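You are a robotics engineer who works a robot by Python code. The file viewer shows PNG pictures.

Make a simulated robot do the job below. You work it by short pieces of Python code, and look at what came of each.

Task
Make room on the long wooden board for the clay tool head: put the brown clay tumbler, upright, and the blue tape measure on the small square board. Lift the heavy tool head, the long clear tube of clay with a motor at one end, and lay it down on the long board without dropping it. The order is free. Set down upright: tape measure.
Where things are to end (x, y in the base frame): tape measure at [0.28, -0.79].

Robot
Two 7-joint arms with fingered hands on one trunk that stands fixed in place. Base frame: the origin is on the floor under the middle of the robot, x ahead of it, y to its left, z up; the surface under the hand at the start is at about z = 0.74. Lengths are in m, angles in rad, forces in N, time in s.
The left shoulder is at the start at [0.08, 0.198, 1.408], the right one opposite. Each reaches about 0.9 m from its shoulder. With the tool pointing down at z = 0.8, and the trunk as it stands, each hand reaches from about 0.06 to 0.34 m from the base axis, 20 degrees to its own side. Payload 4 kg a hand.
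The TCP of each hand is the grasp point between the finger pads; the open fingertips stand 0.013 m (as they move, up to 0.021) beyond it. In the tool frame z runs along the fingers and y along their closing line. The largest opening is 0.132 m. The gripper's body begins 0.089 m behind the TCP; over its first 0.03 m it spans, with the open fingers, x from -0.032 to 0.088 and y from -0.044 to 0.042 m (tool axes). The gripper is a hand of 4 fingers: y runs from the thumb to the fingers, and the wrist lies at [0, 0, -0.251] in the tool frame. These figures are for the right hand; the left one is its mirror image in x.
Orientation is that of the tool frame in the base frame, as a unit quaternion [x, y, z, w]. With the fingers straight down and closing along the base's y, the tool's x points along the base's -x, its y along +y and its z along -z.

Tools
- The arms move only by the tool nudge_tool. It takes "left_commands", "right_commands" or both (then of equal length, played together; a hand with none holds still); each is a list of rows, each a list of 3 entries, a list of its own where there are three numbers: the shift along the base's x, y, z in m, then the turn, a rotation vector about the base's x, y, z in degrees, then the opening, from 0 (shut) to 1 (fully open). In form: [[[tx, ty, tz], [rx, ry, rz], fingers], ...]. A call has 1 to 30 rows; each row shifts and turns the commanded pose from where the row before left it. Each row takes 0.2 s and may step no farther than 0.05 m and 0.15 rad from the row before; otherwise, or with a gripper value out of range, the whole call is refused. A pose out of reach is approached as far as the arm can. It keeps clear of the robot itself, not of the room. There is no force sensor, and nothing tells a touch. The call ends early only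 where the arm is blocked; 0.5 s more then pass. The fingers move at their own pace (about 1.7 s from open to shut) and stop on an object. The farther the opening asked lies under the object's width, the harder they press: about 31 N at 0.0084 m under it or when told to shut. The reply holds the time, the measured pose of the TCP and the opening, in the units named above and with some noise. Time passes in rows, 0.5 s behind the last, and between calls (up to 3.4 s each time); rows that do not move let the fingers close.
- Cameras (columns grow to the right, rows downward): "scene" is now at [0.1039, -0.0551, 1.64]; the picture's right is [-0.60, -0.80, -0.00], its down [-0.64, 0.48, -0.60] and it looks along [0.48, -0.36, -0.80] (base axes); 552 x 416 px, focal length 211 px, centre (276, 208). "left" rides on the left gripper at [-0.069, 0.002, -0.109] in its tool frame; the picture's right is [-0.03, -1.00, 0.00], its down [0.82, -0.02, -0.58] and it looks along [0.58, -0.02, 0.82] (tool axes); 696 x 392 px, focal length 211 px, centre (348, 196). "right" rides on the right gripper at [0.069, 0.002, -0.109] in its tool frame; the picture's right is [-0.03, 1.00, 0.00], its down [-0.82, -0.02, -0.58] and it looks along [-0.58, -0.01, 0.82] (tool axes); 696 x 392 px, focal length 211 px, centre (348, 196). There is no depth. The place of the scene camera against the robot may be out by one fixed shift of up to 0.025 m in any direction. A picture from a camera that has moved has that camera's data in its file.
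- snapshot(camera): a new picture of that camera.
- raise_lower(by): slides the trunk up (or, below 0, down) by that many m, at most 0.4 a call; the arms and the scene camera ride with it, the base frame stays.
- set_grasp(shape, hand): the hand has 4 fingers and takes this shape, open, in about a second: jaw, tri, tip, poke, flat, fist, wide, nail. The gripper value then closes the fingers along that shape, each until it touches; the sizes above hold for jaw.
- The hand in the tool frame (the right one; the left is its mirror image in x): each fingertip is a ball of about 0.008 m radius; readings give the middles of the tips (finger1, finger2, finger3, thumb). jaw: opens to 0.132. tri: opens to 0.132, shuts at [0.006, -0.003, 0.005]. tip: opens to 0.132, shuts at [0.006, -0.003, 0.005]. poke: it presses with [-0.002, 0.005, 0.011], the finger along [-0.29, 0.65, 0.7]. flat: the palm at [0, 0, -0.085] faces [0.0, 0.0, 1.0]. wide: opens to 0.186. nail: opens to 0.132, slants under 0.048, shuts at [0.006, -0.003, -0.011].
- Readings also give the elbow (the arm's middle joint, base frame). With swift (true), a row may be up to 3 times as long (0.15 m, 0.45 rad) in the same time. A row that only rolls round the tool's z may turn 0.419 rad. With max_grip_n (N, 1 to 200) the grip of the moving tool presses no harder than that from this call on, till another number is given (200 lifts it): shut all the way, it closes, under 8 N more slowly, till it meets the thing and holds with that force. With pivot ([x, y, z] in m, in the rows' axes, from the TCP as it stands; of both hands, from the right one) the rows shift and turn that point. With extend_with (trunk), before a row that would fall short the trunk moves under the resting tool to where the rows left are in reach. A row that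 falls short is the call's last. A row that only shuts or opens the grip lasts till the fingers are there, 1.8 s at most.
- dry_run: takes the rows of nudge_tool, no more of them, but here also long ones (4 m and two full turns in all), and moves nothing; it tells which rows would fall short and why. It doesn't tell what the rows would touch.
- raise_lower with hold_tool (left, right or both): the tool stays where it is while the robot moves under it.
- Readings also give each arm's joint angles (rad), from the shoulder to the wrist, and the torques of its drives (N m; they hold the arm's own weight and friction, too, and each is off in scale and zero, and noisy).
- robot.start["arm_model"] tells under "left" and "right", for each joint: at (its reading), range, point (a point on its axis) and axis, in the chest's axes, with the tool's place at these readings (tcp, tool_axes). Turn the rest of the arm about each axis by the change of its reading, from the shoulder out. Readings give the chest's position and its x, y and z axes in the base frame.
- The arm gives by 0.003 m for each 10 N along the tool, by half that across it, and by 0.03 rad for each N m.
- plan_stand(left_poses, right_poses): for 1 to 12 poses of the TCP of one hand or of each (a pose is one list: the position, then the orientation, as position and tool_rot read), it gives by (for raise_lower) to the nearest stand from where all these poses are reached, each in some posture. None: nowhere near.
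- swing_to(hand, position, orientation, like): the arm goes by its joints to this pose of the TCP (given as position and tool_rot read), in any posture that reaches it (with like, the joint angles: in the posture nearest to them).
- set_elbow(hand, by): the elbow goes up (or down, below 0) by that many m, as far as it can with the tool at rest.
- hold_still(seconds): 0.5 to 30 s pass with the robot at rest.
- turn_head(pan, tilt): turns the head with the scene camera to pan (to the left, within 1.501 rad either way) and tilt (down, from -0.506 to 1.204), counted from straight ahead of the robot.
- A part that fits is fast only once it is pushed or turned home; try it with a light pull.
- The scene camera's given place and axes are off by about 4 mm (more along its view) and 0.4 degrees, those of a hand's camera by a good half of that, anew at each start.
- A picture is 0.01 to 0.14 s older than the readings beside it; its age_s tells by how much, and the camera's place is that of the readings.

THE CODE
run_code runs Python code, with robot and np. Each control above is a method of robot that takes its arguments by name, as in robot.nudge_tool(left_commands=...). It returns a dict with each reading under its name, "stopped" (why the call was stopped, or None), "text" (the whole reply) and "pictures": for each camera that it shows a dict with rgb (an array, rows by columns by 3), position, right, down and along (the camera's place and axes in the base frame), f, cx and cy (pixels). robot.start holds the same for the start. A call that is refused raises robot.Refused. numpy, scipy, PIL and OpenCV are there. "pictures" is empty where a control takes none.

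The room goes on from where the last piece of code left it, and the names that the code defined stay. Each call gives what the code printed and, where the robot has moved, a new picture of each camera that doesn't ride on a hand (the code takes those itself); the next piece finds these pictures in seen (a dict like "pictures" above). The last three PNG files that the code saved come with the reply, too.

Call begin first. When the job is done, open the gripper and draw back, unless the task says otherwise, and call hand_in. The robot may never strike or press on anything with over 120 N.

Request:
begin()

```text
The code runs in /workdir/runs/start0.
clock: 0.0
left_position: [0.3864, -0.0378, 0.9677]
left_tool_rot: [0.0, 1.0, 0.001, 0.0]
left_width: 0.1319
left_shape: jaw
left_fingertips: [[-0.0181, 0.0737, 0.0047], [0.0176, 0.074, 0.0048], [0.0174, -0.0745, 0.0049], [-0.0186, -0.0741, 0.0049]]
left_joint angles: [-0.653, -0.216, 0.84, 1.365, 2.046, 2.637, -2.014]
left_joint torques: [0.99, 8.8, 11.92, 6.82, 0.01, -0.19, -0.1]
left_elbow: [0.1533, 0.1422, 1.1296]
right_position: [0.302, -0.4221, 1.0142]
right_tool_rot: [0.0, 1.0, 0.0, 0.0]
right_width: 0.1316
right_shape: jaw
right_fingertips: [[0.0178, 0.0739, 0.0045], [-0.0175, 0.0736, 0.0051], [-0.018, -0.0742, 0.0055], [0.0184, -0.074, 0.0048]]
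right_joint angles: [0.792, -0.668, 1.309, 1.391, 1.943, 2.756, -0.421]
right_joint torques: [-1.46, 5.4, 10.3, 5.93, 0.01, 0.05, 0.01]
right_elbow: [0.0977, -0.2152, 1.1615]
trunk travel left (down, up): [-0.818, 0.022]
chest position: [0.0011, -0.0013, 1.4088]
chest axes: [[1.0, 0.0, -0.0011], [0.0, 1.0, 0.0009], [0.0011, -0.0009, 1.0]]
head pan, tilt: [-0.641, 0.927]
at 0 s; pictures: scene
```

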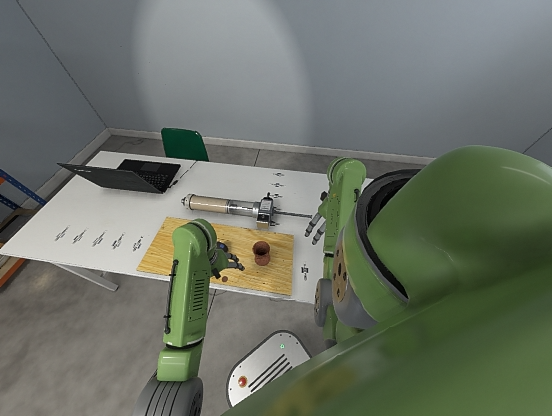

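```python
from PIL import Image
import json
print(robot.start.keys())
print(robot.start['text'])
print(robot.start['arm_model'])
def save(p,name,scale=2):
    im=Image.fromarray(p['rgb']); im=im.resize((im.width*scale,im.height*scale),Image.LANCZOS); im.save(name)
P={}
for c in ['scene','left','right']:
    r=robot.snapshot(camera=c); p=r['pictures'][c]; P[c]=p
    print(c,{k:v for k,v in p.items() if k!='rgb'})
    save(p,c+'.png',2)
```

```text
dict_keys(['stopped', 'text', 'clock', 'left_position', 'left_tool_rot', 'left_width', 'left_shape', 'left_fingertips', 'left_joint angles', 'left_joint torques', 'left_elbow', 'right_position', 'right_tool_rot', 'right_width', 'right_shape', 'right_fingertips', 'right_joint angles', 'right_joint torques', 'right_elbow', 'trunk travel left (down, up)', 'chest position', 'chest axes', 'head pan, tilt', 'pictures', 'arm_model'])
clock: 0.0
left_position: [0.3864, -0.0378, 0.9677]
left_tool_rot: [0.0, 1.0, 0.001, 0.0]
left_width: 0.1319
left_shape: jaw
left_fingertips: [[-0.0181, 0.0737, 0.0047], [0.0176, 0.074, 0.0048], [0.0174, -0.0745, 0.0049], [-0.0186, -0.0741, 0.0049]]
left_joint angles: [-0.653, -0.216, 0.84, 1.365, 2.046, 2.637, -2.014]
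left_joint torques: [0.99, 8.8, 11.92, 6.82, 0.01, -0.19, -0.1]
left_elbow: [0.1533, 0.1422, 1.1296]
right_position: [0.302, -0.4221, 1.0142]
right_tool_rot: [0.0, 1.0, 0.0, 0.0]
right_width: 0.1316
right_shape: jaw
right_fingertips: [[0.0178, 0.0739, 0.0045], [-0.0175, 0.0736, 0.0051], [-0.018, -0.0742, 0.0055], [0.0184, -0.074, 0.0048]]
right_joint angles: [0.792, -0.668, 1.309, 1.391, 1.943, 2.756, -0.421]
right_joint torques: [-1.46, 5.4, 10.3, 5.93, 0.01, 0.05, 0.01]
right_elbow: [0.0977, -0.2152, 1.1615]
trunk travel left (down, up): [-0.818, 0.022]
chest position: [0.0011, -0.0013, 1.4088]
chest axes: [[1.0, 0.0, -0.0011], [0.0, 1.0, 0.0009], [0.0011, -0.0009, 1.0]]
head pan, tilt: [-0.641, 0.927]
{'left': {'at': [-0.65275, -0.21572, 0.84003, 1.3652, 2.04622, 2.63737, -2.01341], 'range': [[-1.8675, 1.8675], [-1.15192, 2.16421], [-0.45379, 1.65806], [0.03491, 2.56563], [-2.86234, 2.86234], [-2.86234, 2.86234], [-3.00197, 3.00197]], 'point': [[0.0783, 0.1989, 0.1001], [0.0784, 0.1988, 0.0], [0.05, 0.2205, -0.1641], [0.1514, 0.143, -0.2791], [0.2339, 0.08, -0.2721], [0.3844, -0.0351, -0.1875], [0.3845, -0.0351, -0.2575]], 'axis': [[-0.0011, 0.0009, 1.0], [-0.6073, -0.7945, 0.0], [-0.6073, -0.7945, 0.0], [-0.6073, -0.7945, 0.0], [-0.7254, 0.5545, -0.4079], [-0.3716, 0.783, 0.4989], [-0.0014, 0.001, 1.0]], 'slides': [False, False, False, False, False, False, False], 'tcp': [0.3847, -0.0353, -0.4388], 'tool_axes': [[-1.0, 0.0, -0.0014], [0.0, 1.0, -0.001], [0.0014, -0.001, -1.0]]}, 'right': {'at': [0.79168, -0.66759, 1.30952, 1.39033, 1.94255, 2.75657, -0.41975], 'range': [[-1.8675, 1.8675], [-1.15192, 2.16421], [-0.45379, 1.65806], [0.03491, 2.56563], [-2.86234, 2.86234], [-2.86234, 2.86234], [-3.00197, 3.00197]], 'point': [[0.0783, -0.1961, 0.1005], [0.0784, -0.1962,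 0.0004], [0.0055, -0.1224, -0.1316], [0.0965, -0.2146, -0.2444], [0.1692, -0.2882, -0.233], [0.2996, -0.4203, -0.1404], [0.2998, -0.4204, -0.2104]], 'axis': [[0.0011, -0.0009, -1.0], [-0.7116, -0.7026, -0.0002], [-0.7116, -0.7026, -0.0002], [-0.7116, -0.7026, -0.0002], [0.6286, -0.6368, 0.4465], [0.7915, -0.3537, -0.4985], [0.0016, -0.0011, -1.0]], 'slides': [False, False, False, False, False, False, False], 'tcp': [0.3001, -0.4206, -0.3917], 'tool_axes': [[-1.0, 0.0002, -0.0016], [0.0002, 1.0, -0.0011], [0.0016, -0.0011, -1.0]]}}
scene {'position': array([ 0.1039, -0.0551,  1.64  ]), 'right': array([-5.972e-01, -8.021e-01, -1.000e-04]), 'down': array([-0.6423,  0.4782, -0.599 ]), 'along': array([ 0.4805, -0.3577, -0.8008]), 'f': 210.6, 'cx': 276.0, 'cy': 208.0, 'age_s': 0.07}
left {'position': array([ 0.4551, -0.0351,  1.0774]), 'right': array([ 2.410e-02, -9.997e-01, -6.000e-04]), 'down': array([-0.8158, -0.02  ,  0.5781]), 'along': array([-0.5779, -0.0134, -0.8159]), 'f': 211.3, 'cx': 348.0, 'cy': 196.0, 'age_s': 0.072}
right {'position': array([ 0.2328, -0.4209,  1.1232]), 'right': array([2.570e-02, 9.997e-01, 8.000e-04]), 'down': array([ 0.8164, -0.0214,  0.577 ]), 'along': array([ 0.5769, -0.0141, -0.8167]), 'f': 211.3, 'cx': 348.0, 'cy': 196.0, 'age_s': 0.077}
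at 0 s; pictures: scene.png, left.png, right.png
```

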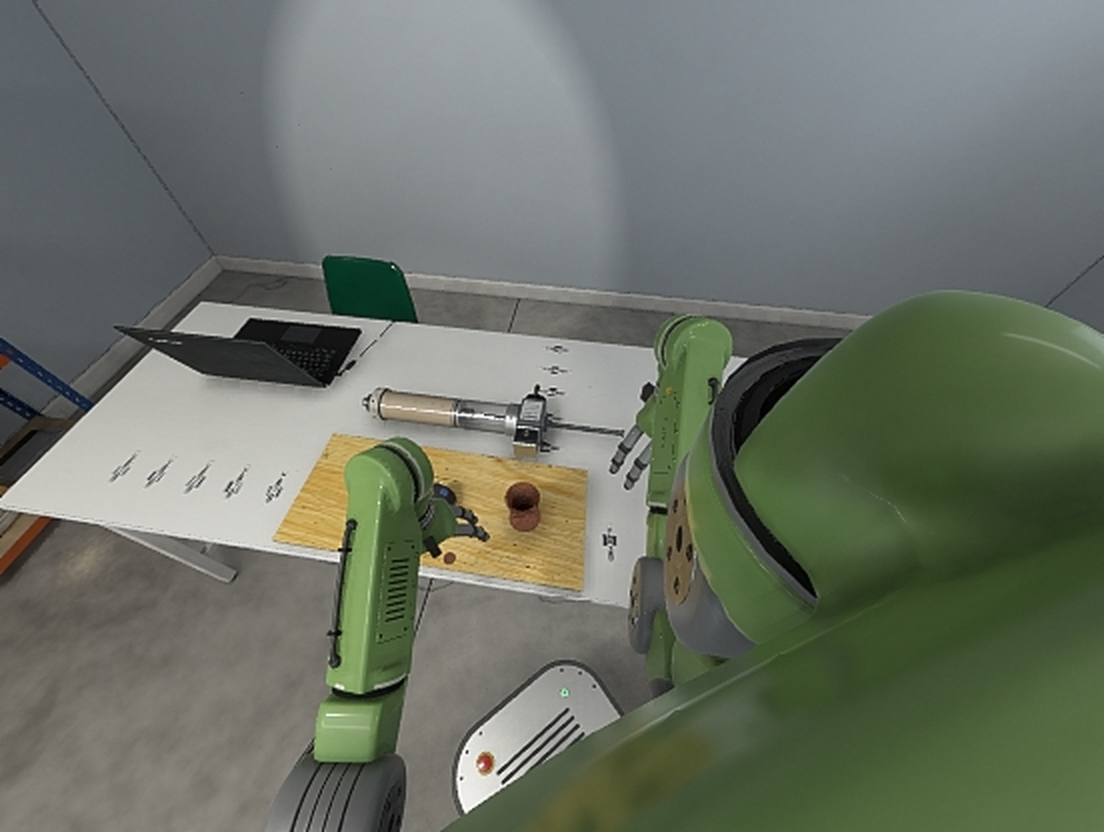

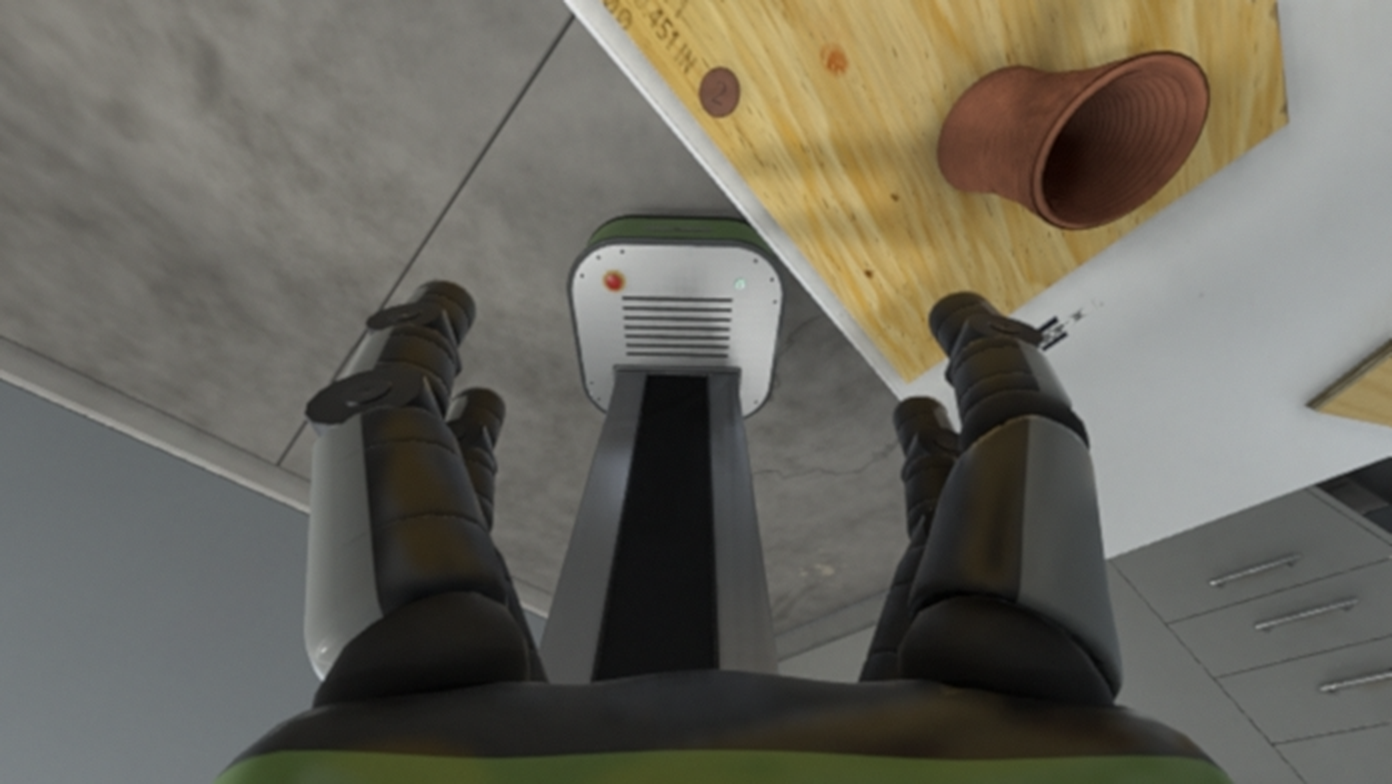

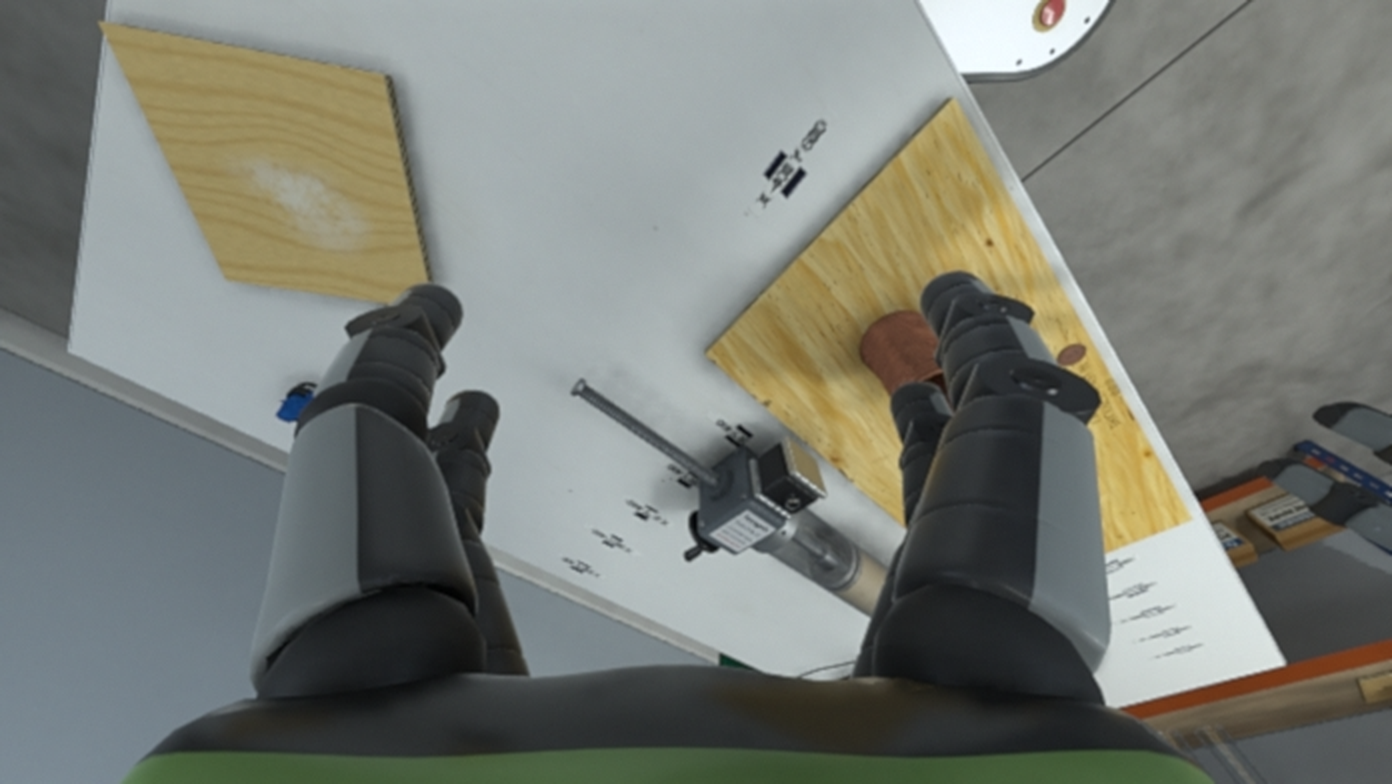

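```python
from scipy.spatial.transform import Rotation as Rot
import cv2
np.set_printoptions(precision=4,suppress=True)
def ray(p,u,v):
    d=np.array(p['along'])+np.array(p['right'])*(u-p['cx'])/p['f']+np.array(p['down'])*(v-p['cy'])/p['f']
    return np.array(p['position']),d/np.linalg.norm(d)
def onz(p,u,v,z):
    o,d=ray(p,u,v); return o+d*(z-o[2])/d[2]
def proj(p,X):
    X=np.array(X)-p['position']
    a=X@np.array(p['along'])
    return np.array([p['cx']+p['f']*(X@np.array(p['right']))/a,p['cy']+p['f']*(X@np.array(p['down']))/a]).T
def tri(obs):
    A=np.zeros((3,3));b=np.zeros(3)
    for p,u,v in obs:
        o,d=ray(p,u,v);M=np.eye(3)-np.outer(d,d);A+=M;b+=M@o
    X=np.linalg.solve(A,b)
    return X,[np.round(proj(p,X)-[u,v],1) for p,u,v in obs]
def crop(p,name,box,scale=4):
    im=Image.fromarray(p['rgb']).crop(box); im=im.resize((im.width*scale,im.height*scale),Image.BICUBIC); im.save(name)
def ortho(p,name,z,xr,yr,res=0.001,grid=0.05):
    # up = +x, left = +y
    xs=np.arange(xr[1],xr[0],-res); ys=np.arange(yr[1],yr[0],-res)
    Y,X=np.meshgrid(ys,xs); W=np.stack([X,Y,np.full_like(X,z)],-1).reshape(-1,3)
    D=W-p['position']; a=D@np.array(p['along'])
    u=p['cx']+p['f']*(D@np.array(p['right']))/a; v=p['cy']+p['f']*(D@np.array(p['down']))/a
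    u[a<=0]=-100
    im=cv2.remap(np.ascontiguousarray(p['rgb']),u.reshape(X.shape).astype(np.float32),v.reshape(X.shape).astype(np.float32),cv2.INTER_CUBIC)
    if grid:
        ov=im.copy()
        for gx in np.arange(np.ceil(xr[0]/grid)*grid,xr[1],grid):
            r=int(round((xr[1]-gx)/res)); cv2.line(ov,(0,r),(im.shape[1],r),(0,255,255),1); cv2.putText(im,'%.2f'%gx,(2,r-2),0,0.4,(255,0,0),1);cv2.putText(ov,'%.2f'%gx,(2,r-2),0,0.4,(255,0,0),1)
        for gy in np.arange(np.ceil(yr[0]/grid)*grid,yr[1],grid):
            c=int(round((yr[1]-gy)/res)); cv2.line(ov,(c,0),(c,im.shape[0]),(0,255,255),1); cv2.putText(im,'%.2f'%gy,(c+2,12),0,0.4,(255,0,0),1);cv2.putText(ov,'%.2f'%gy,(c+2,12),0,0.4,(255,0,0),1)
        im=cv2.addWeighted(im,0.75,ov,0.25,0)
    Image.fromarray(im).save(name); return im
ortho(P['scene'],'o1.png',0.75,(0.0,1.2),(-1.0,0.6),0.00125,0.1)
ortho(P['right'],'o2.png',0.75,(0.0,1.2),(-1.0,0.6),0.00125,0.1)
crop(P['scene'],'c.png',(130,170,340,310),6)
```

```text
at 0 s; pictures: o1.png, o2.png, c.png
```

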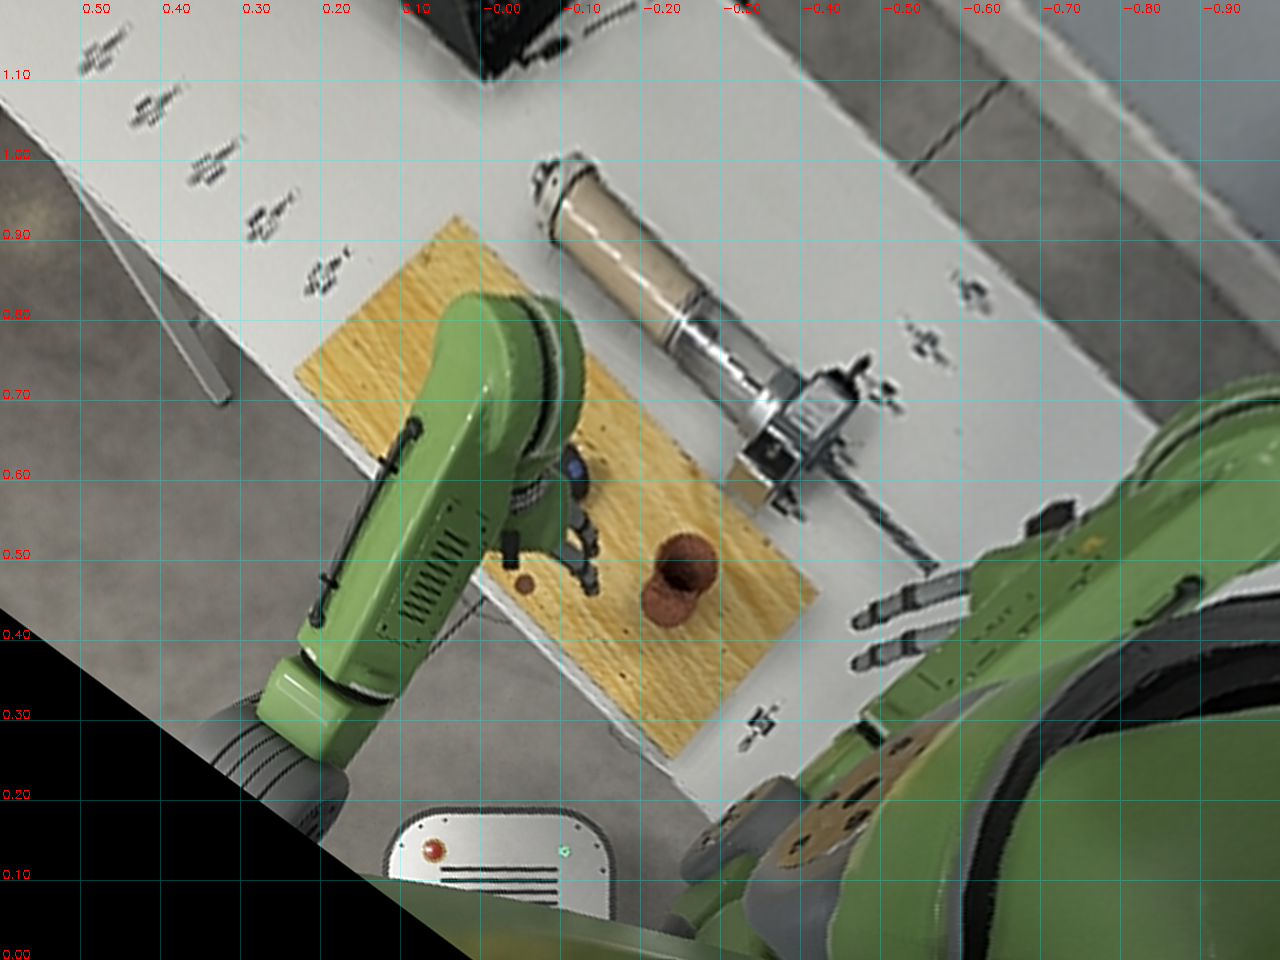

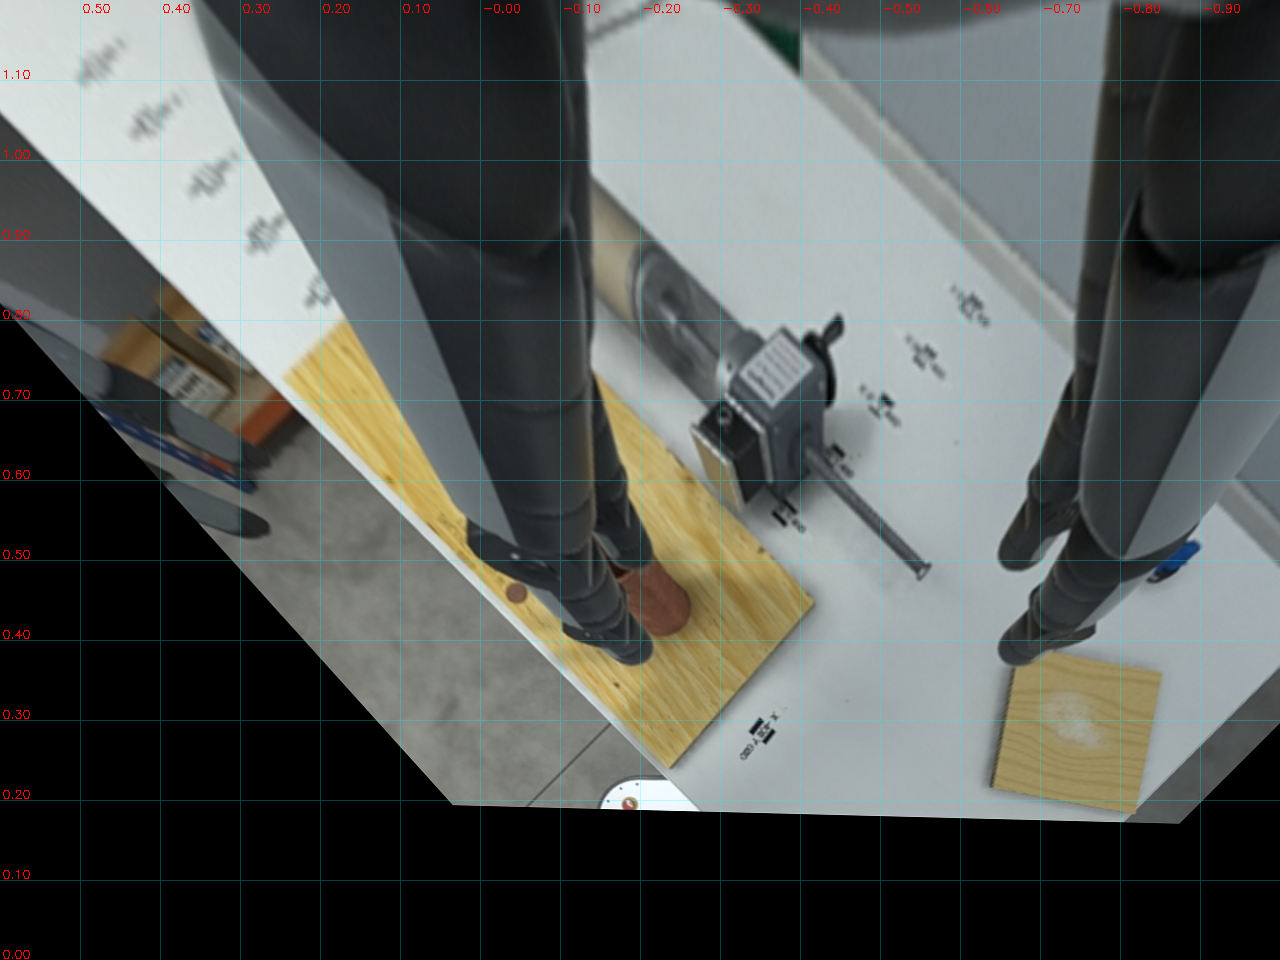

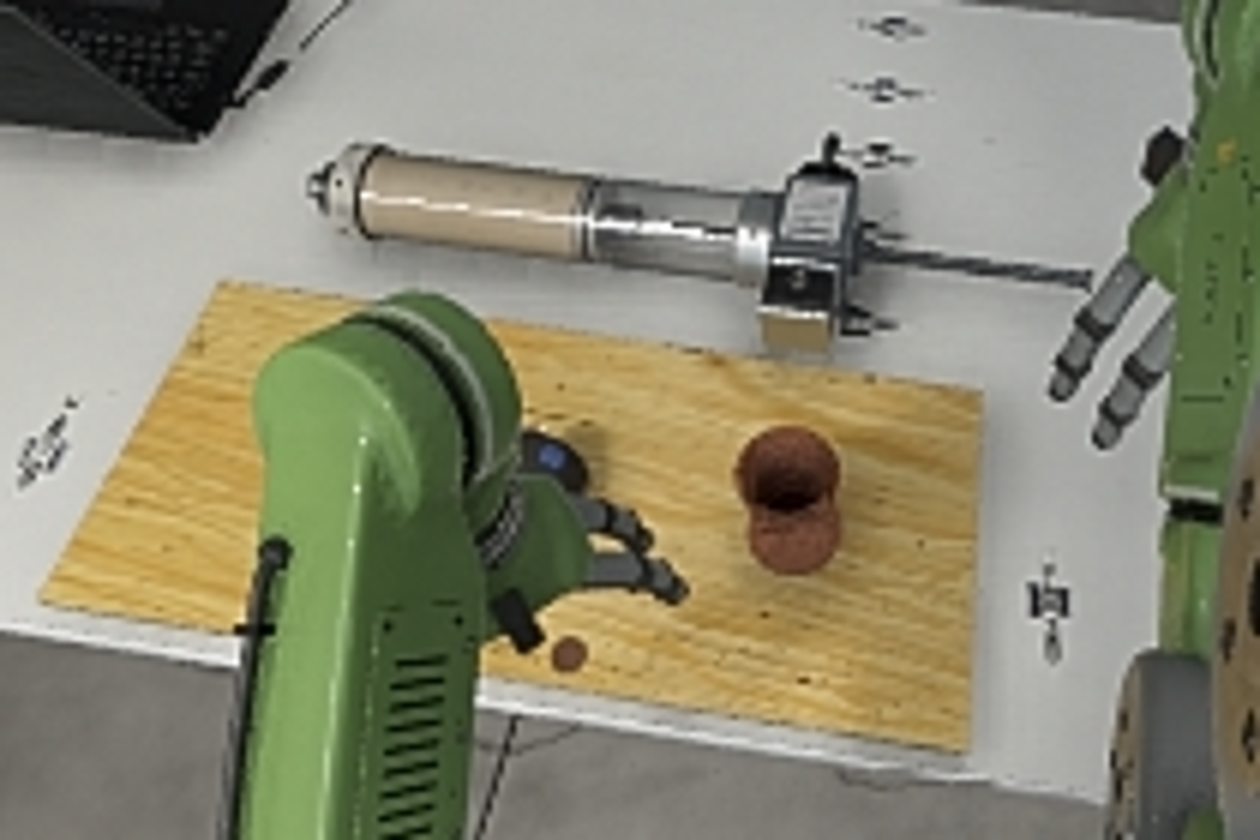

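```python
AM=robot.start['arm_model']
S=dict(robot.start)
def upd(r):
    global S
    for k,v in r.items():
        if k not in('pictures',): S[k]=v
    if r.get('stopped'): print('STOPPED:',r['stopped'])
    return r
def pose(h): return np.array(S[h+'_position']),Rot.from_quat(S[h+'_tool_rot'])
def fk(h,q,chest_z=None,full=False):
    m=AM[h]; T=np.eye(4); pts=[]
    for i in range(7):
        a=np.array(m['axis'][i]);a=a/np.linalg.norm(a);p=np.array(m['point'][i])
        pts.append(T[:3,:3]@p+T[:3,3])
        R=Rot.from_rotvec(a*(q[i]-m['at'][i])).as_matrix()
        Ti=np.eye(4);Ti[:3,:3]=R;Ti[:3,3]=p-R@p
        T=T@Ti
    p=T[:3,:3]@np.array(m['tcp'])+T[:3,3]; R=T[:3,:3]@np.array(m['tool_axes']).T
    C=np.array(S['chest axes']).T; c=np.array(S['chest position']).copy()
    if chest_z is not None: c[2]=chest_z
    if full: return C@p+c,C@R,np.array([C@x+c for x in pts])
    return C@p+c,C@R
for h in['left','right']: print(fk(h,S[h+'_joint angles'],full=True))
GR={'left':1.0,'right':1.0}
def rows_to(p0,R0,p1,R1,g,step=0.03,astep=0.10,n=None):
    dp=np.array(p1)-p0; rv=(R1*R0.inv()).as_rotvec()
    if n is None: n=max(1,int(np.ceil(max(np.linalg.norm(dp)/step,np.linalg.norm(rv)/astep))))
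    return [[(dp/n).tolist(),np.degrees(rv/n).tolist(),float(g)] for _ in range(n)]
def play(h,rows,**kw):
    for i in range(0,len(rows),30):
        r=upd(robot.nudge_tool(**{h+'_commands':rows[i:i+30]},**kw))
        if r.get('stopped'): break
    return r
def show(h):
    p,R=pose(h);M=R.as_matrix()
    print(h,'pos',p,'x',M[:,0].round(3),'y',M[:,1].round(3),'z',M[:,2].round(3),'w',S[h+'_width'],'\n  q',S[h+'_joint angles'],'\n  tau',S[h+'_joint torques'],'elbow',S[h+'_elbow'],'chest',S['chest position'],'t',S['clock'])
def move(h,p1=None,R1=None,g=None,step=0.03,astep=0.10,**kw):
    p0,R0=pose(h)
    if g is not None: GR[h]=g
    r=play(h,rows_to(p0,R0,p0 if p1 is None else p1,R0 if R1 is None else R1,GR[h],step,astep),**kw)
    show(h); return r
def dry(h,p1,R1,p0=None):
    a,R0=pose(h)
    rows=rows_to(a,R0,p1,R1,GR[h],0.05,0.15)
    if len(rows)>30: rows=rows_to(a,R0,p1,R1,GR[h],n=30)
    r=robot.dry_run(**{h+'_commands':rows}); print(r['text']); return r
def snap(c):
    r=robot.snapshot(camera=c); return r['pictures'][c]
def Rz(d): return Rot.from_euler('z',d,degrees=True)
DOWN=Rot.from_quat([0,1,0,0])
r=dry('left',[0.38,0.2,1.02],Rz(90)*DOWN)
r=dry('left',[0.38,0.2,1.02],Rz(-90)*DOWN)
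print(r.keys())
```

```text
(array([ 0.3852, -0.0361,  0.9694]), array([[-1.    ,  0.0009,  0.0003],
       [ 0.0009,  1.    ,  0.0005],
       [-0.0003,  0.0005, -1.    ]]), array([[ 0.0795,  0.1975,  1.509 ],
       [ 0.0795,  0.1975,  1.4089],
       [ 0.0509,  0.2194,  1.2449],
       [ 0.1521,  0.142 ,  1.1296],
       [ 0.2346,  0.079 ,  1.1364],
       [ 0.3852, -0.0363,  1.2207],
       [ 0.3852, -0.0362,  1.1507]]))
(array([ 0.3006, -0.4215,  1.0162]), array([[-1.    , -0.0012,  0.0004],
       [-0.0012,  1.    , -0.0002],
       [-0.0004, -0.0002, -1.    ]]), array([[ 0.0795, -0.1975,  1.509 ],
       [ 0.0795, -0.1975,  1.4089],
       [ 0.0064, -0.1235,  1.2771],
       [ 0.0972, -0.2156,  1.164 ],
       [ 0.1699, -0.2892,  1.1752],
       [ 0.3004, -0.4215,  1.2675],
       [ 0.3005, -0.4215,  1.1975]]))
every row is in reach
left fingertips at the last pose, as now bent (base frame): [[0.305, 0.219, 1.016], [0.305, 0.183, 1.016], [0.453, 0.183, 1.017], [0.453, 0.219, 1.017]]
left hand would fall short: row 7, 8, 9, 10, 11 (row 7: joint 3, 7 at its end (1 is at the shoulder); short by 0.015 m and 0.087 rad; another posture of the arm reaches the last pose; with extend_with the robot looks for a place from which the rows are in reach)
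left fingertips at the last pose, as now bent (base frame): [[0.453, 0.183, 1.016], [0.453, 0.219, 1.016], [0.305, 0.219, 1.017], [0.305, 0.183, 1.017]]
dict_keys(['stopped', 'text', 'left hand would fall short', 'left fingertips at the last pose, as now bent (base frame)', 'pictures'])
at 0 s; pictures: scene
```

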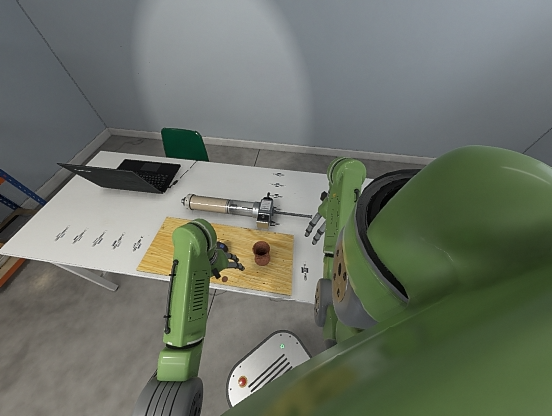

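```python
move('left',[0.40,0.18,1.0],Rz(135)*DOWN)
P1={c:snap(c) for c in['scene','left']}
save(P1['left'],'left.png'); crop(P1['scene'],'c.png',(130,170,340,310),6)
ortho(P1['left'],'o2.png',0.75,(0.2,1.1),(-0.7,0.4),0.001,0.1)
```

```text
left pos [0.4014 0.1834 1.0012] x [ 0.702 -0.712 -0.002] y [-0.712 -0.702  0.001] z [-0.002  0.001 -1.   ] w 0.1319 
  q [-0.045, -0.45, 0.906, 1.595, 1.874, 2.829, -0.44] 
  tau [0.96, 5.12, 11.22, 6.68, -0.11, -0.09, -0.18] elbow [0.114, 0.1977, 1.1415] chest [0.0026, -0.0008, 1.4287] t 5.9
at 6 s; pictures: scene, left.png, c.png, o2.png
```

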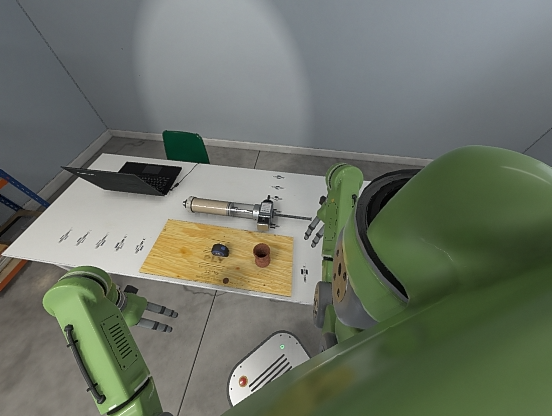

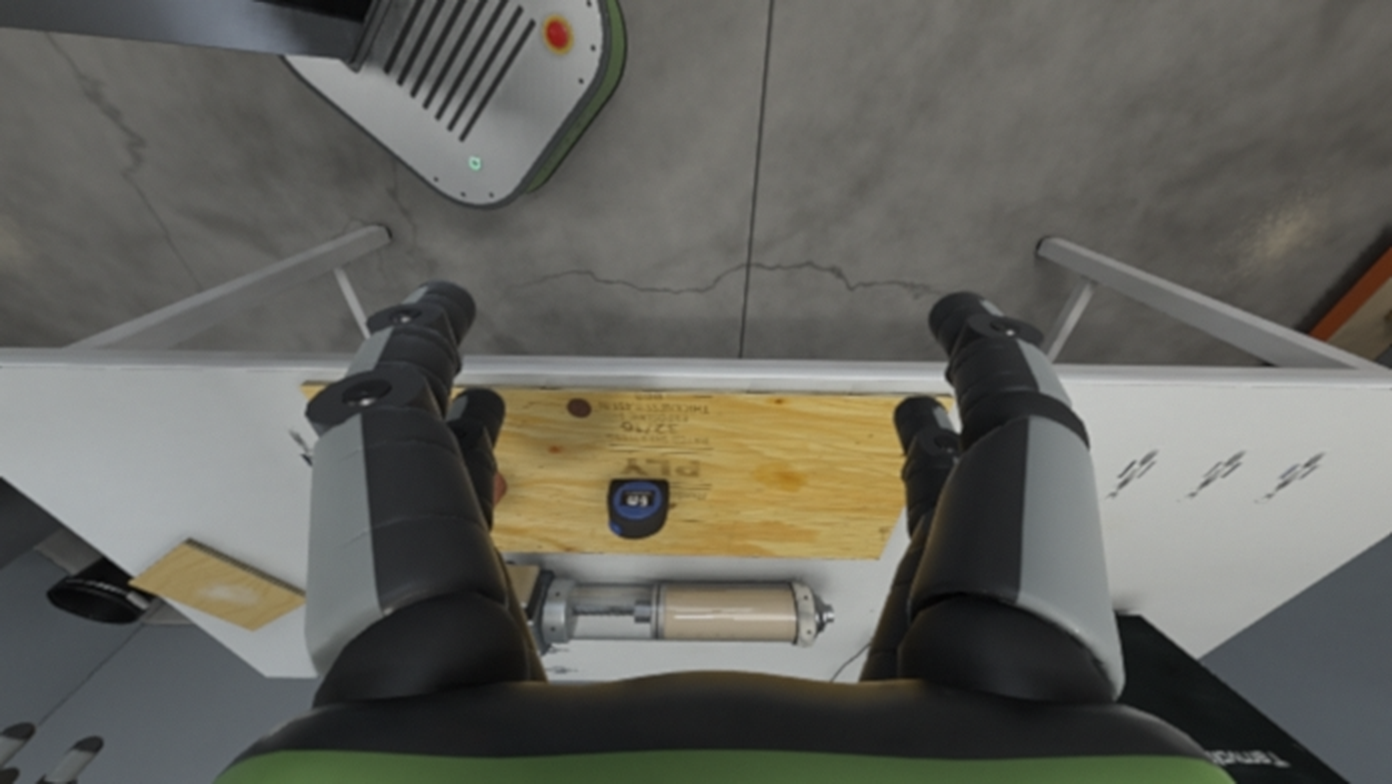

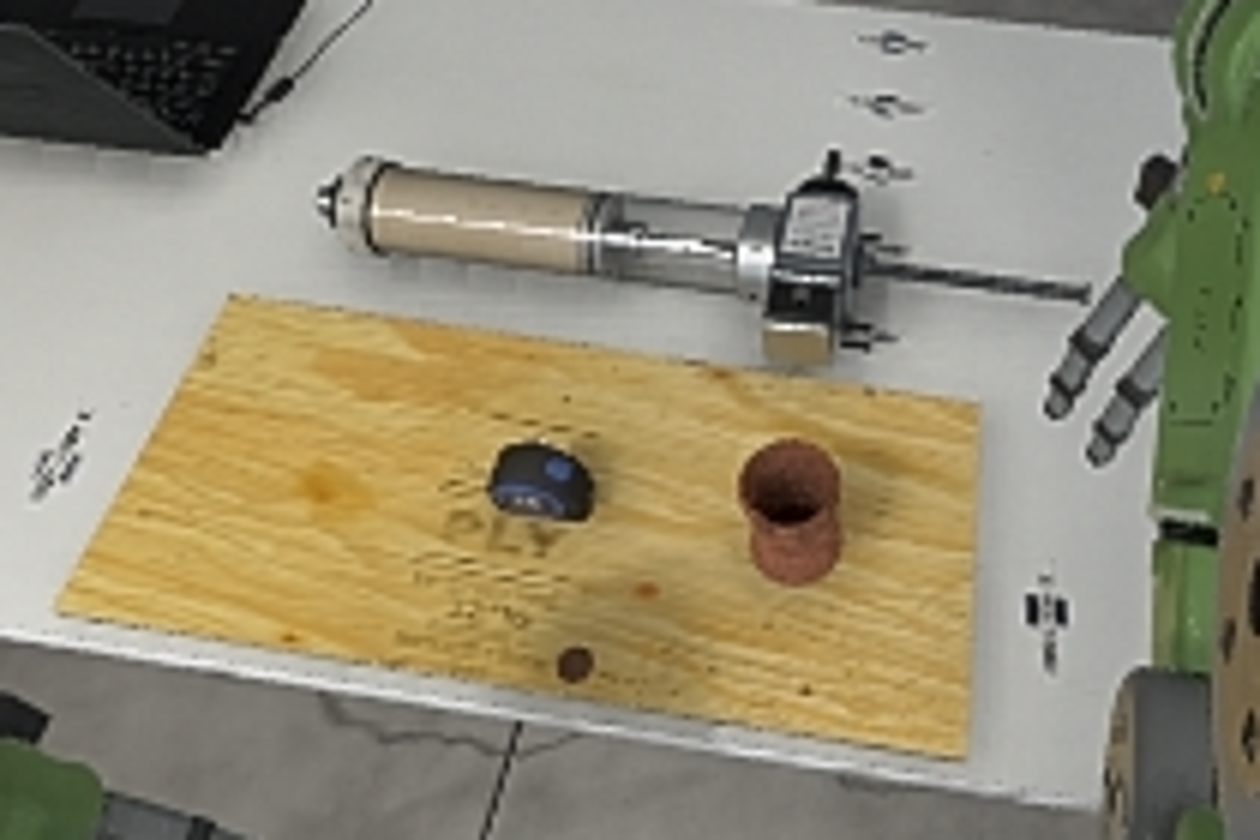

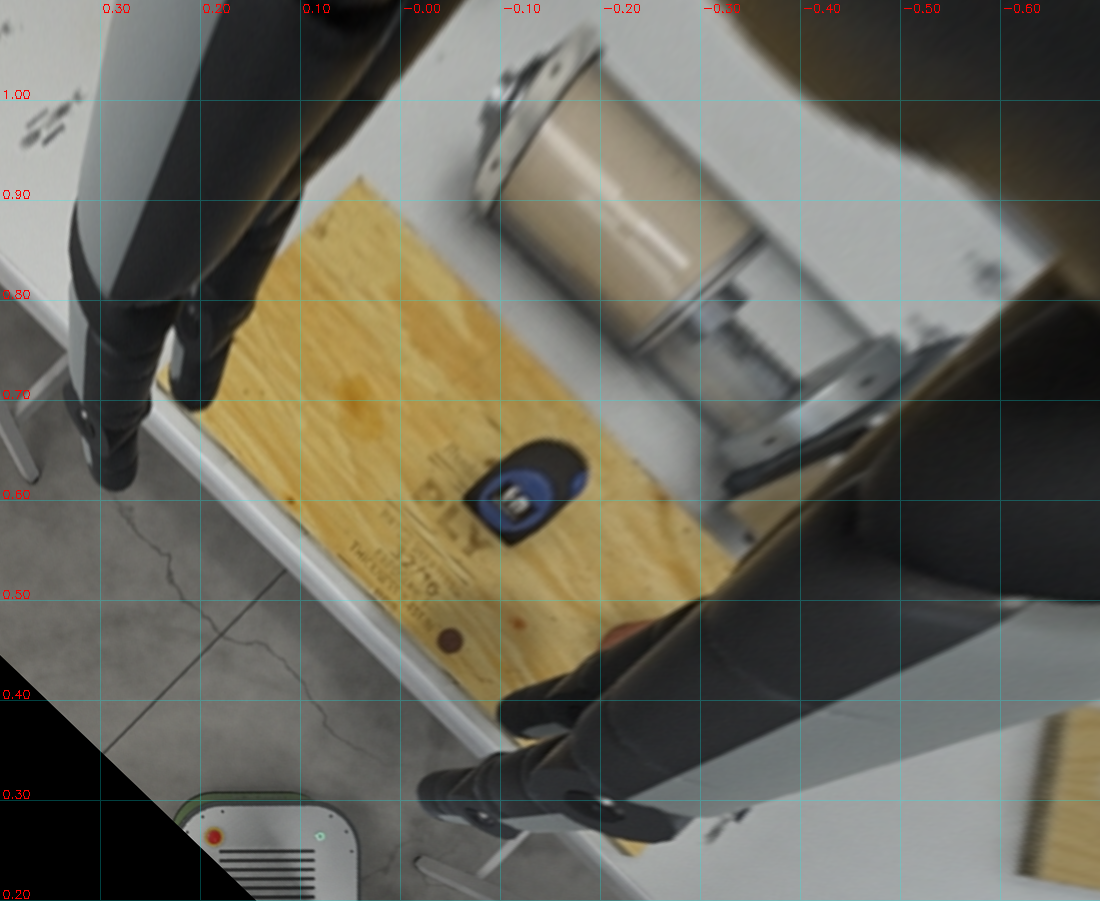

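```python
h=lambda p,u,v:(p,u/2-0.25,v/2-0.25)
print('coin',tri([h(P['left'],719,92),h(P['right'],1072,354),h(P1['left'],579,408)]))
print('coin sc',onz(P1['scene'],130+575/6-.5,170+663/6-.5,0.75))
print('corner near right',tri([h(P['left'],906,383),h(P['right'],953,97),h(P1['left'],303,383)]))
print('corner far right',tri([h(P['left'],1289,124),h(P['right'],706,353)]))
print('small corner',tri([h(P['left'],1309,405),h(P['right'],388,76),h(P1['left'],188,543)]))
print('small corner2',tri([h(P['right'],100,21),h(P1['left'],128,583)]))
print('small corner3',tri([h(P['right'],226,279),h(P1['left'],252,630)]))
crop(P['left'],'a.png',(440,0,640,140),6)
crop(P1['left'],'b.png',(240,180,440,340),6)
show('right')
```

```text
coin (array([ 0.4572, -0.048 ,  0.7532]), [array([-0.7, -1.2]), array([-0.3,  0.3]), array([-0.8, -0.3])])
coin sc [ 0.4704 -0.0559  0.75  ]
corner near right (array([ 0.2406, -0.2344,  0.748 ]), [array([-0.9, -1.4]), array([-0.6,  1. ]), array([-2.5,  0. ])])
corner far right (array([ 0.4469, -0.4171,  0.7538]), [array([-1.6,  0.9]), array([-0.2,  0.7])])
small corner (array([ 0.2213, -0.641 ,  0.7462]), [array([ 0.5, -0.4]), array([1.1, 4. ]), array([-2.3, -1. ])])
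small corner2 (array([ 0.1858, -0.8181,  0.7496]), [array([1.3, 2.9]), array([-1.1, -0.5])])
small corner3 (array([ 0.3625, -0.8585,  0.7447]), [array([0. , 0.9]), array([-0.2, -0.4])])
right pos [ 0.3021 -0.4216  1.0143] x [-1.    -0.     0.002] y [0.    1.    0.002] z [-0.002  0.002 -1.   ] w 0.1316 
  q [0.791, -0.597, 1.152, 1.466, 1.97, 2.726, -0.391] 
  tau [-1.04, 5.34, 10.22, 5.88, 0.07, 0.0, -0.05] elbow [0.0962, -0.2139, 1.1689] chest [0.0026, -0.0008, 1.4287] t 5.9
at 6 s; pictures: a.png, b.png
```

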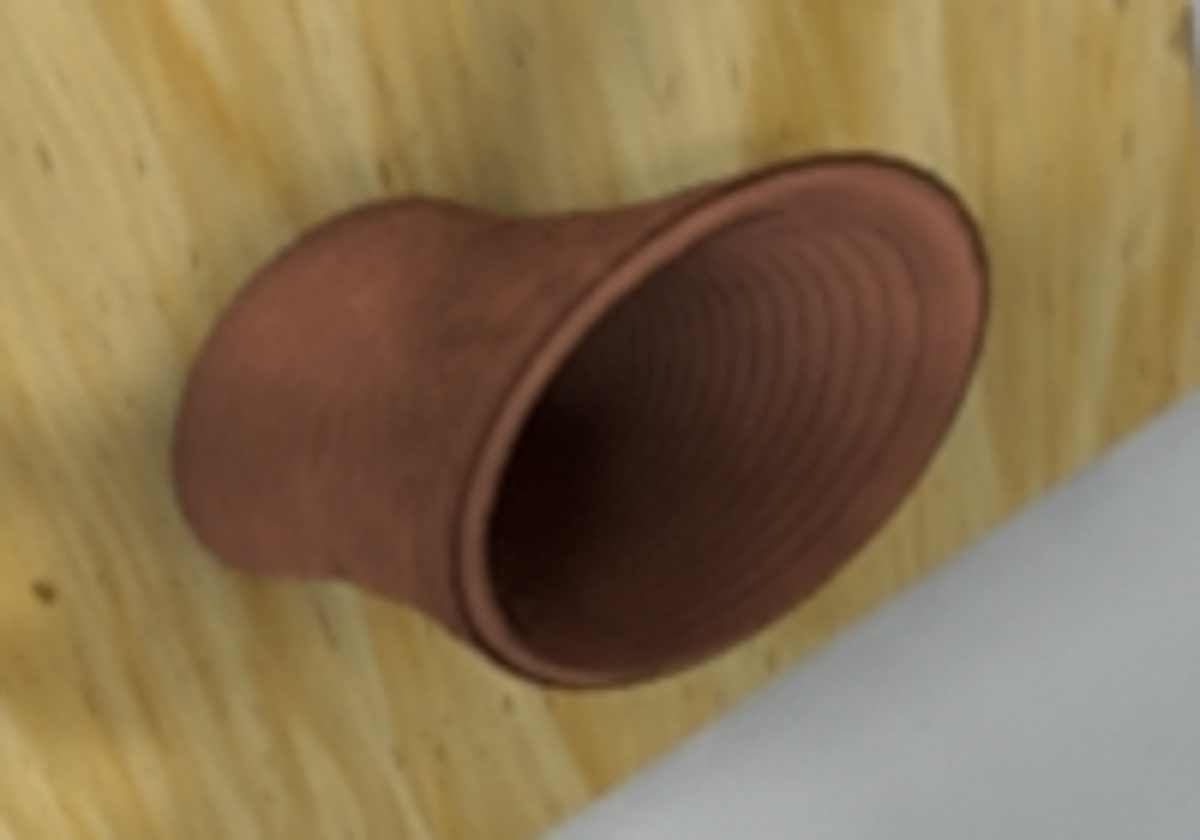

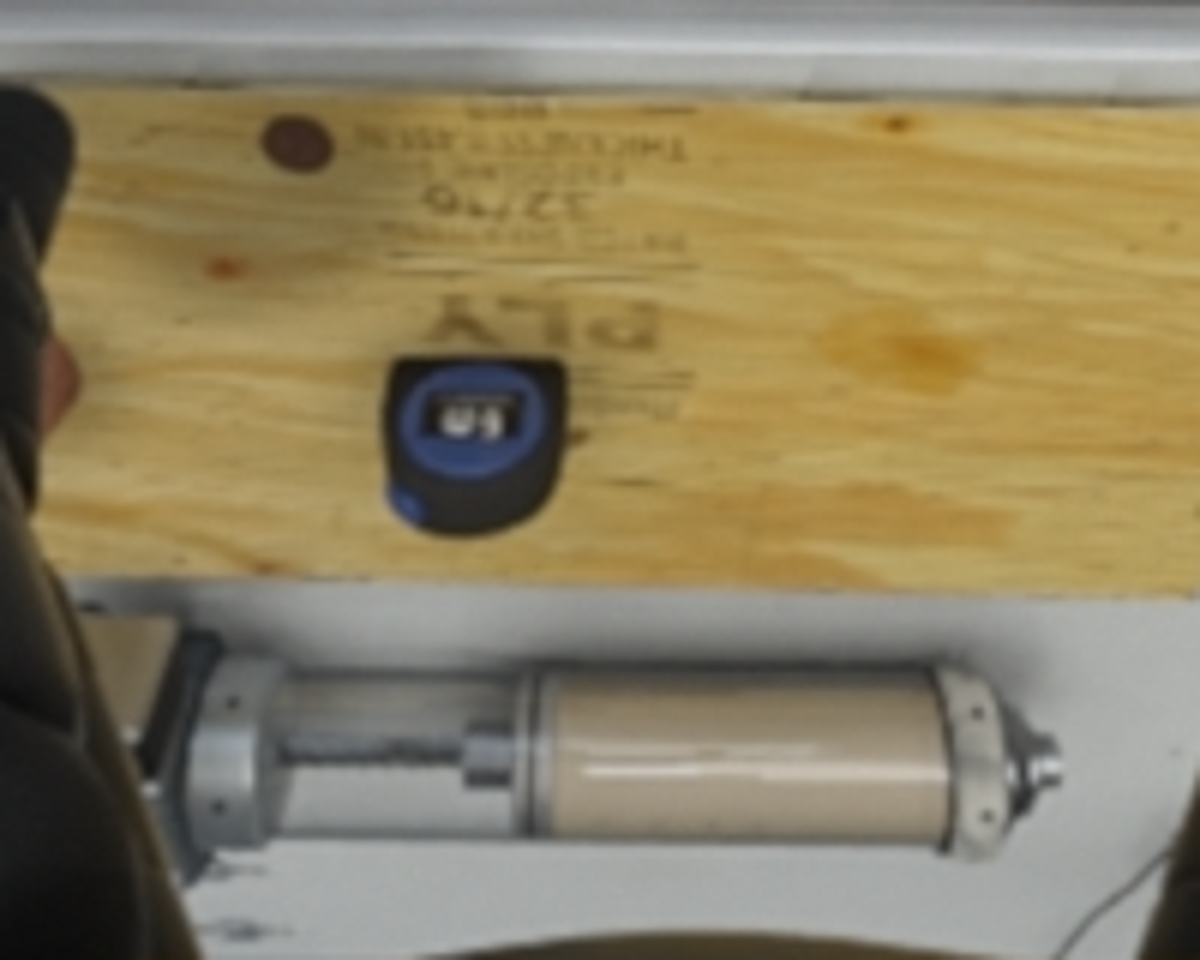

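```python
from scipy.optimize import least_squares
def fitcirc(obs,x0):
    def f(x):
        r=[]
        for p,pts in obs:
            for u,v in pts:
                X=onz(p,u,v,x[2]); r.append(np.hypot(X[0]-x[0],X[1]-x[1])-x[3])
        return r
    s=least_squares(f,x0); return s.x,np.abs(s.fun).max()
cz=lambda box,sc,pts:[(box[0]+u/sc-.5,box[1]+v/sc-.5) for u,v in pts]
rimL=cz((440,0),6,[(860,152),(988,280),(900,490),(750,635),(590,690),(452,550),(530,360),(700,200)])
rimS=cz((130,170),6,[(790,438),(839,480),(790,523),(739,482),(825,450),(753,452)])
sc=dict(P1['scene']); 
print(fitcirc([(P['left'],rimL),(sc,rimS)],[0.45,-0.23,0.85,0.035]))
def ik(h,p,R,cz=None,q0=None,tries=12,seed=0):
    m=AM[h];lo,hi=np.array(m['range']).T
    rng=np.random.default_rng(seed);best=None
    q0=np.array(S[h+'_joint angles']) if q0 is None else np.array(q0)
    Rm=R.as_matrix()
    for t in range(tries):
        qi=np.clip(q0 if t==0 else rng.uniform(lo,hi),lo+0.021,hi-0.021)
        def f(q):
            pp,RR=fk(h,q,cz); return np.r_[pp-p,0.3*Rot.from_matrix(RR@Rm.T).as_rotvec(),1e-4*(q-q0)]
        s=least_squares(f,qi,bounds=(lo+0.02,hi-0.02),max_nfev=80)
        e=np.linalg.norm(s.fun[:6])
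        if best is None or e<best[0]-1e-4: best=(e,s.x)
        if e<5e-4: break
    return best
def toolR(az,tilt,yaw=None):
    # tool z leans by tilt toward azimuth az; yaw = base yaw of DOWN before the lean
    if yaw is None: yaw=az
    ax=np.array([np.sin(np.radians(az)),-np.cos(np.radians(az)),0])
    return Rot.from_rotvec(ax*np.radians(tilt))*Rz(yaw)*DOWN
print(toolR(0,30).as_matrix())
def pl(p,R): return list(map(float,p))+list(map(float,R.as_quat()))
for nm,p,R in [('tum',[0.44,-0.225,0.82],DOWN),('tumplace',[0.29,-0.69,0.82],Rz(-60)*DOWN),('tape',[0.595,-0.1,0.785],Rz(44)*DOWN),('tapeplace',[0.28,-0.79,0.785],Rz(-10)*DOWN),('tapeplace t',[0.28,-0.79,0.785],toolR(-70,20)),('tube',[0.74,-0.27,0.785],toolR(-20,25,44))]:
    print(nm,robot.plan_stand(right_poses=[pl(p,R)])['text'])
```

```text
(array([ 0.4446, -0.23  ,  0.8565,  0.0352]), np.float64(0.01171397349761379))
[[-0.866  0.     0.5  ]
 [ 0.     1.     0.   ]
 [-0.5    0.    -0.866]]
tum by: 0.0
tumplace by: -0.3
tape by: -0.4
tapeplace by: None
tapeplace t by: -0.4
tube by: -0.4
at 6 s; pictures: scene
```

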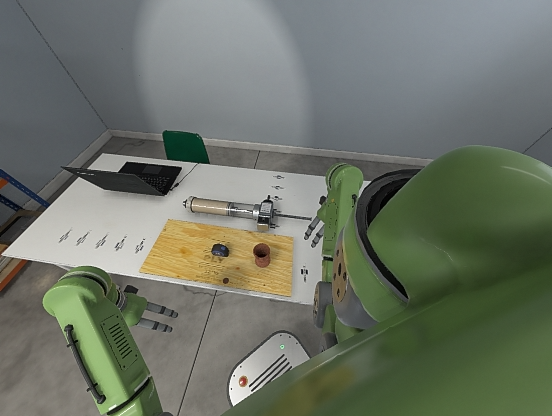

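```python
def margin(h,q):
    lo,hi=np.array(AM[h]['range']).T; return np.minimum(q-lo,hi-q)
for czz in [1.25,1.2,1.15,1.1]:
  for tilt in [25,35]:
    out=[]
    for nm,p,R in [('pick',[0.595,-0.1,0.785],toolR(44,tilt)),('pickup',[0.595,-0.1,0.92],toolR(44,tilt)),('mid',[0.53,-0.5,0.92],toolR(-15,tilt)),('above',[0.28,-0.79,0.88],toolR(-65,tilt)),('place',[0.28,-0.79,0.785],toolR(-65,tilt))]:
        e,q=ik('right',np.array(p),R,czz,tries=3)
        out.append('%s %.3f'%(nm,e))
    print(czz,tilt,out,q)
```

```text
1.25 25 ['pick 0.000', 'pickup 0.000', 'mid 0.000', 'above 0.000', 'place 0.000'] [1.2699 0.3974 0.4276 0.8781 2.7612 1.511  0.99  ]
1.25 35 ['pick 0.035', 'pickup 0.000', 'mid 0.000', 'above 0.000', 'place 0.000'] [1.2805 0.3785 0.1372 1.2531 2.8423 1.3768 1.0246]
1.2 25 ['pick 0.000', 'pickup 0.000', 'mid 0.000', 'above 0.000', 'place 0.000'] [1.2699 0.3854 0.5035 0.9489 2.6883 1.6855 0.9271]
1.2 35 ['pick 0.016', 'pickup 0.000', 'mid 0.000', 'above 0.000', 'place 0.000'] [1.2805 0.2487 0.4804 1.1371 2.7938 1.499  0.9885]
1.15 25 ['pick 0.000', 'pickup 0.000', 'mid 0.000', 'above 0.000', 'place 0.000'] [1.2699 0.4014 0.5635 0.9964 2.6117 1.8525 0.8584]
1.15 35 ['pick 0.000', 'pickup 0.000', 'mid 0.000', 'above 0.000', 'place 0.000'] [1.2805 0.2405 0.5937 1.1501 2.7302 1.651  0.938 ]
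1.1 25 ['pick 0.000', 'pickup 0.000', 'mid 0.000', 'above 0.000', 'place 0.000'] [1.2699 0.4428 0.6083 1.0248 2.5287 2.0157 0.7819]
1.1 35 ['pick 0.000', 'pickup 0.000', 'mid 0.000', 'above 0.000', 'place 0.000'] [1.2805 0.2675 0.668  1.1646 2.6605 1.8056 0.8796]
at 6 s; pictures: none, as the robot has not moved
```

```python
move('right',[0.42,-0.26,1.02],Rz(20)*DOWN)
V=[snap('right')]
save(V[0],'a.png')
ortho(V[0],'b.png',0.752,(0.2,1.1),(-0.7,0.4),0.001,0.1)
```

```text
right pos [ 0.4187 -0.2604  1.0212] x [-0.939 -0.344 -0.   ] y [-0.344  0.939  0.   ] z [ 0.  0. -1.] w 0.1316 
  q [0.183, -0.461, 1.105, 1.4, 1.909, 2.796, -0.197] 
  tau [-0.67, 6.17, 10.46, 6.37, 0.04, 0.08, -0.07] elbow [0.1334, -0.2074, 1.1674] chest [0.0029, 0.0004, 1.4303] t 8.4
at 8 s; pictures: scene, a.png, b.png
```

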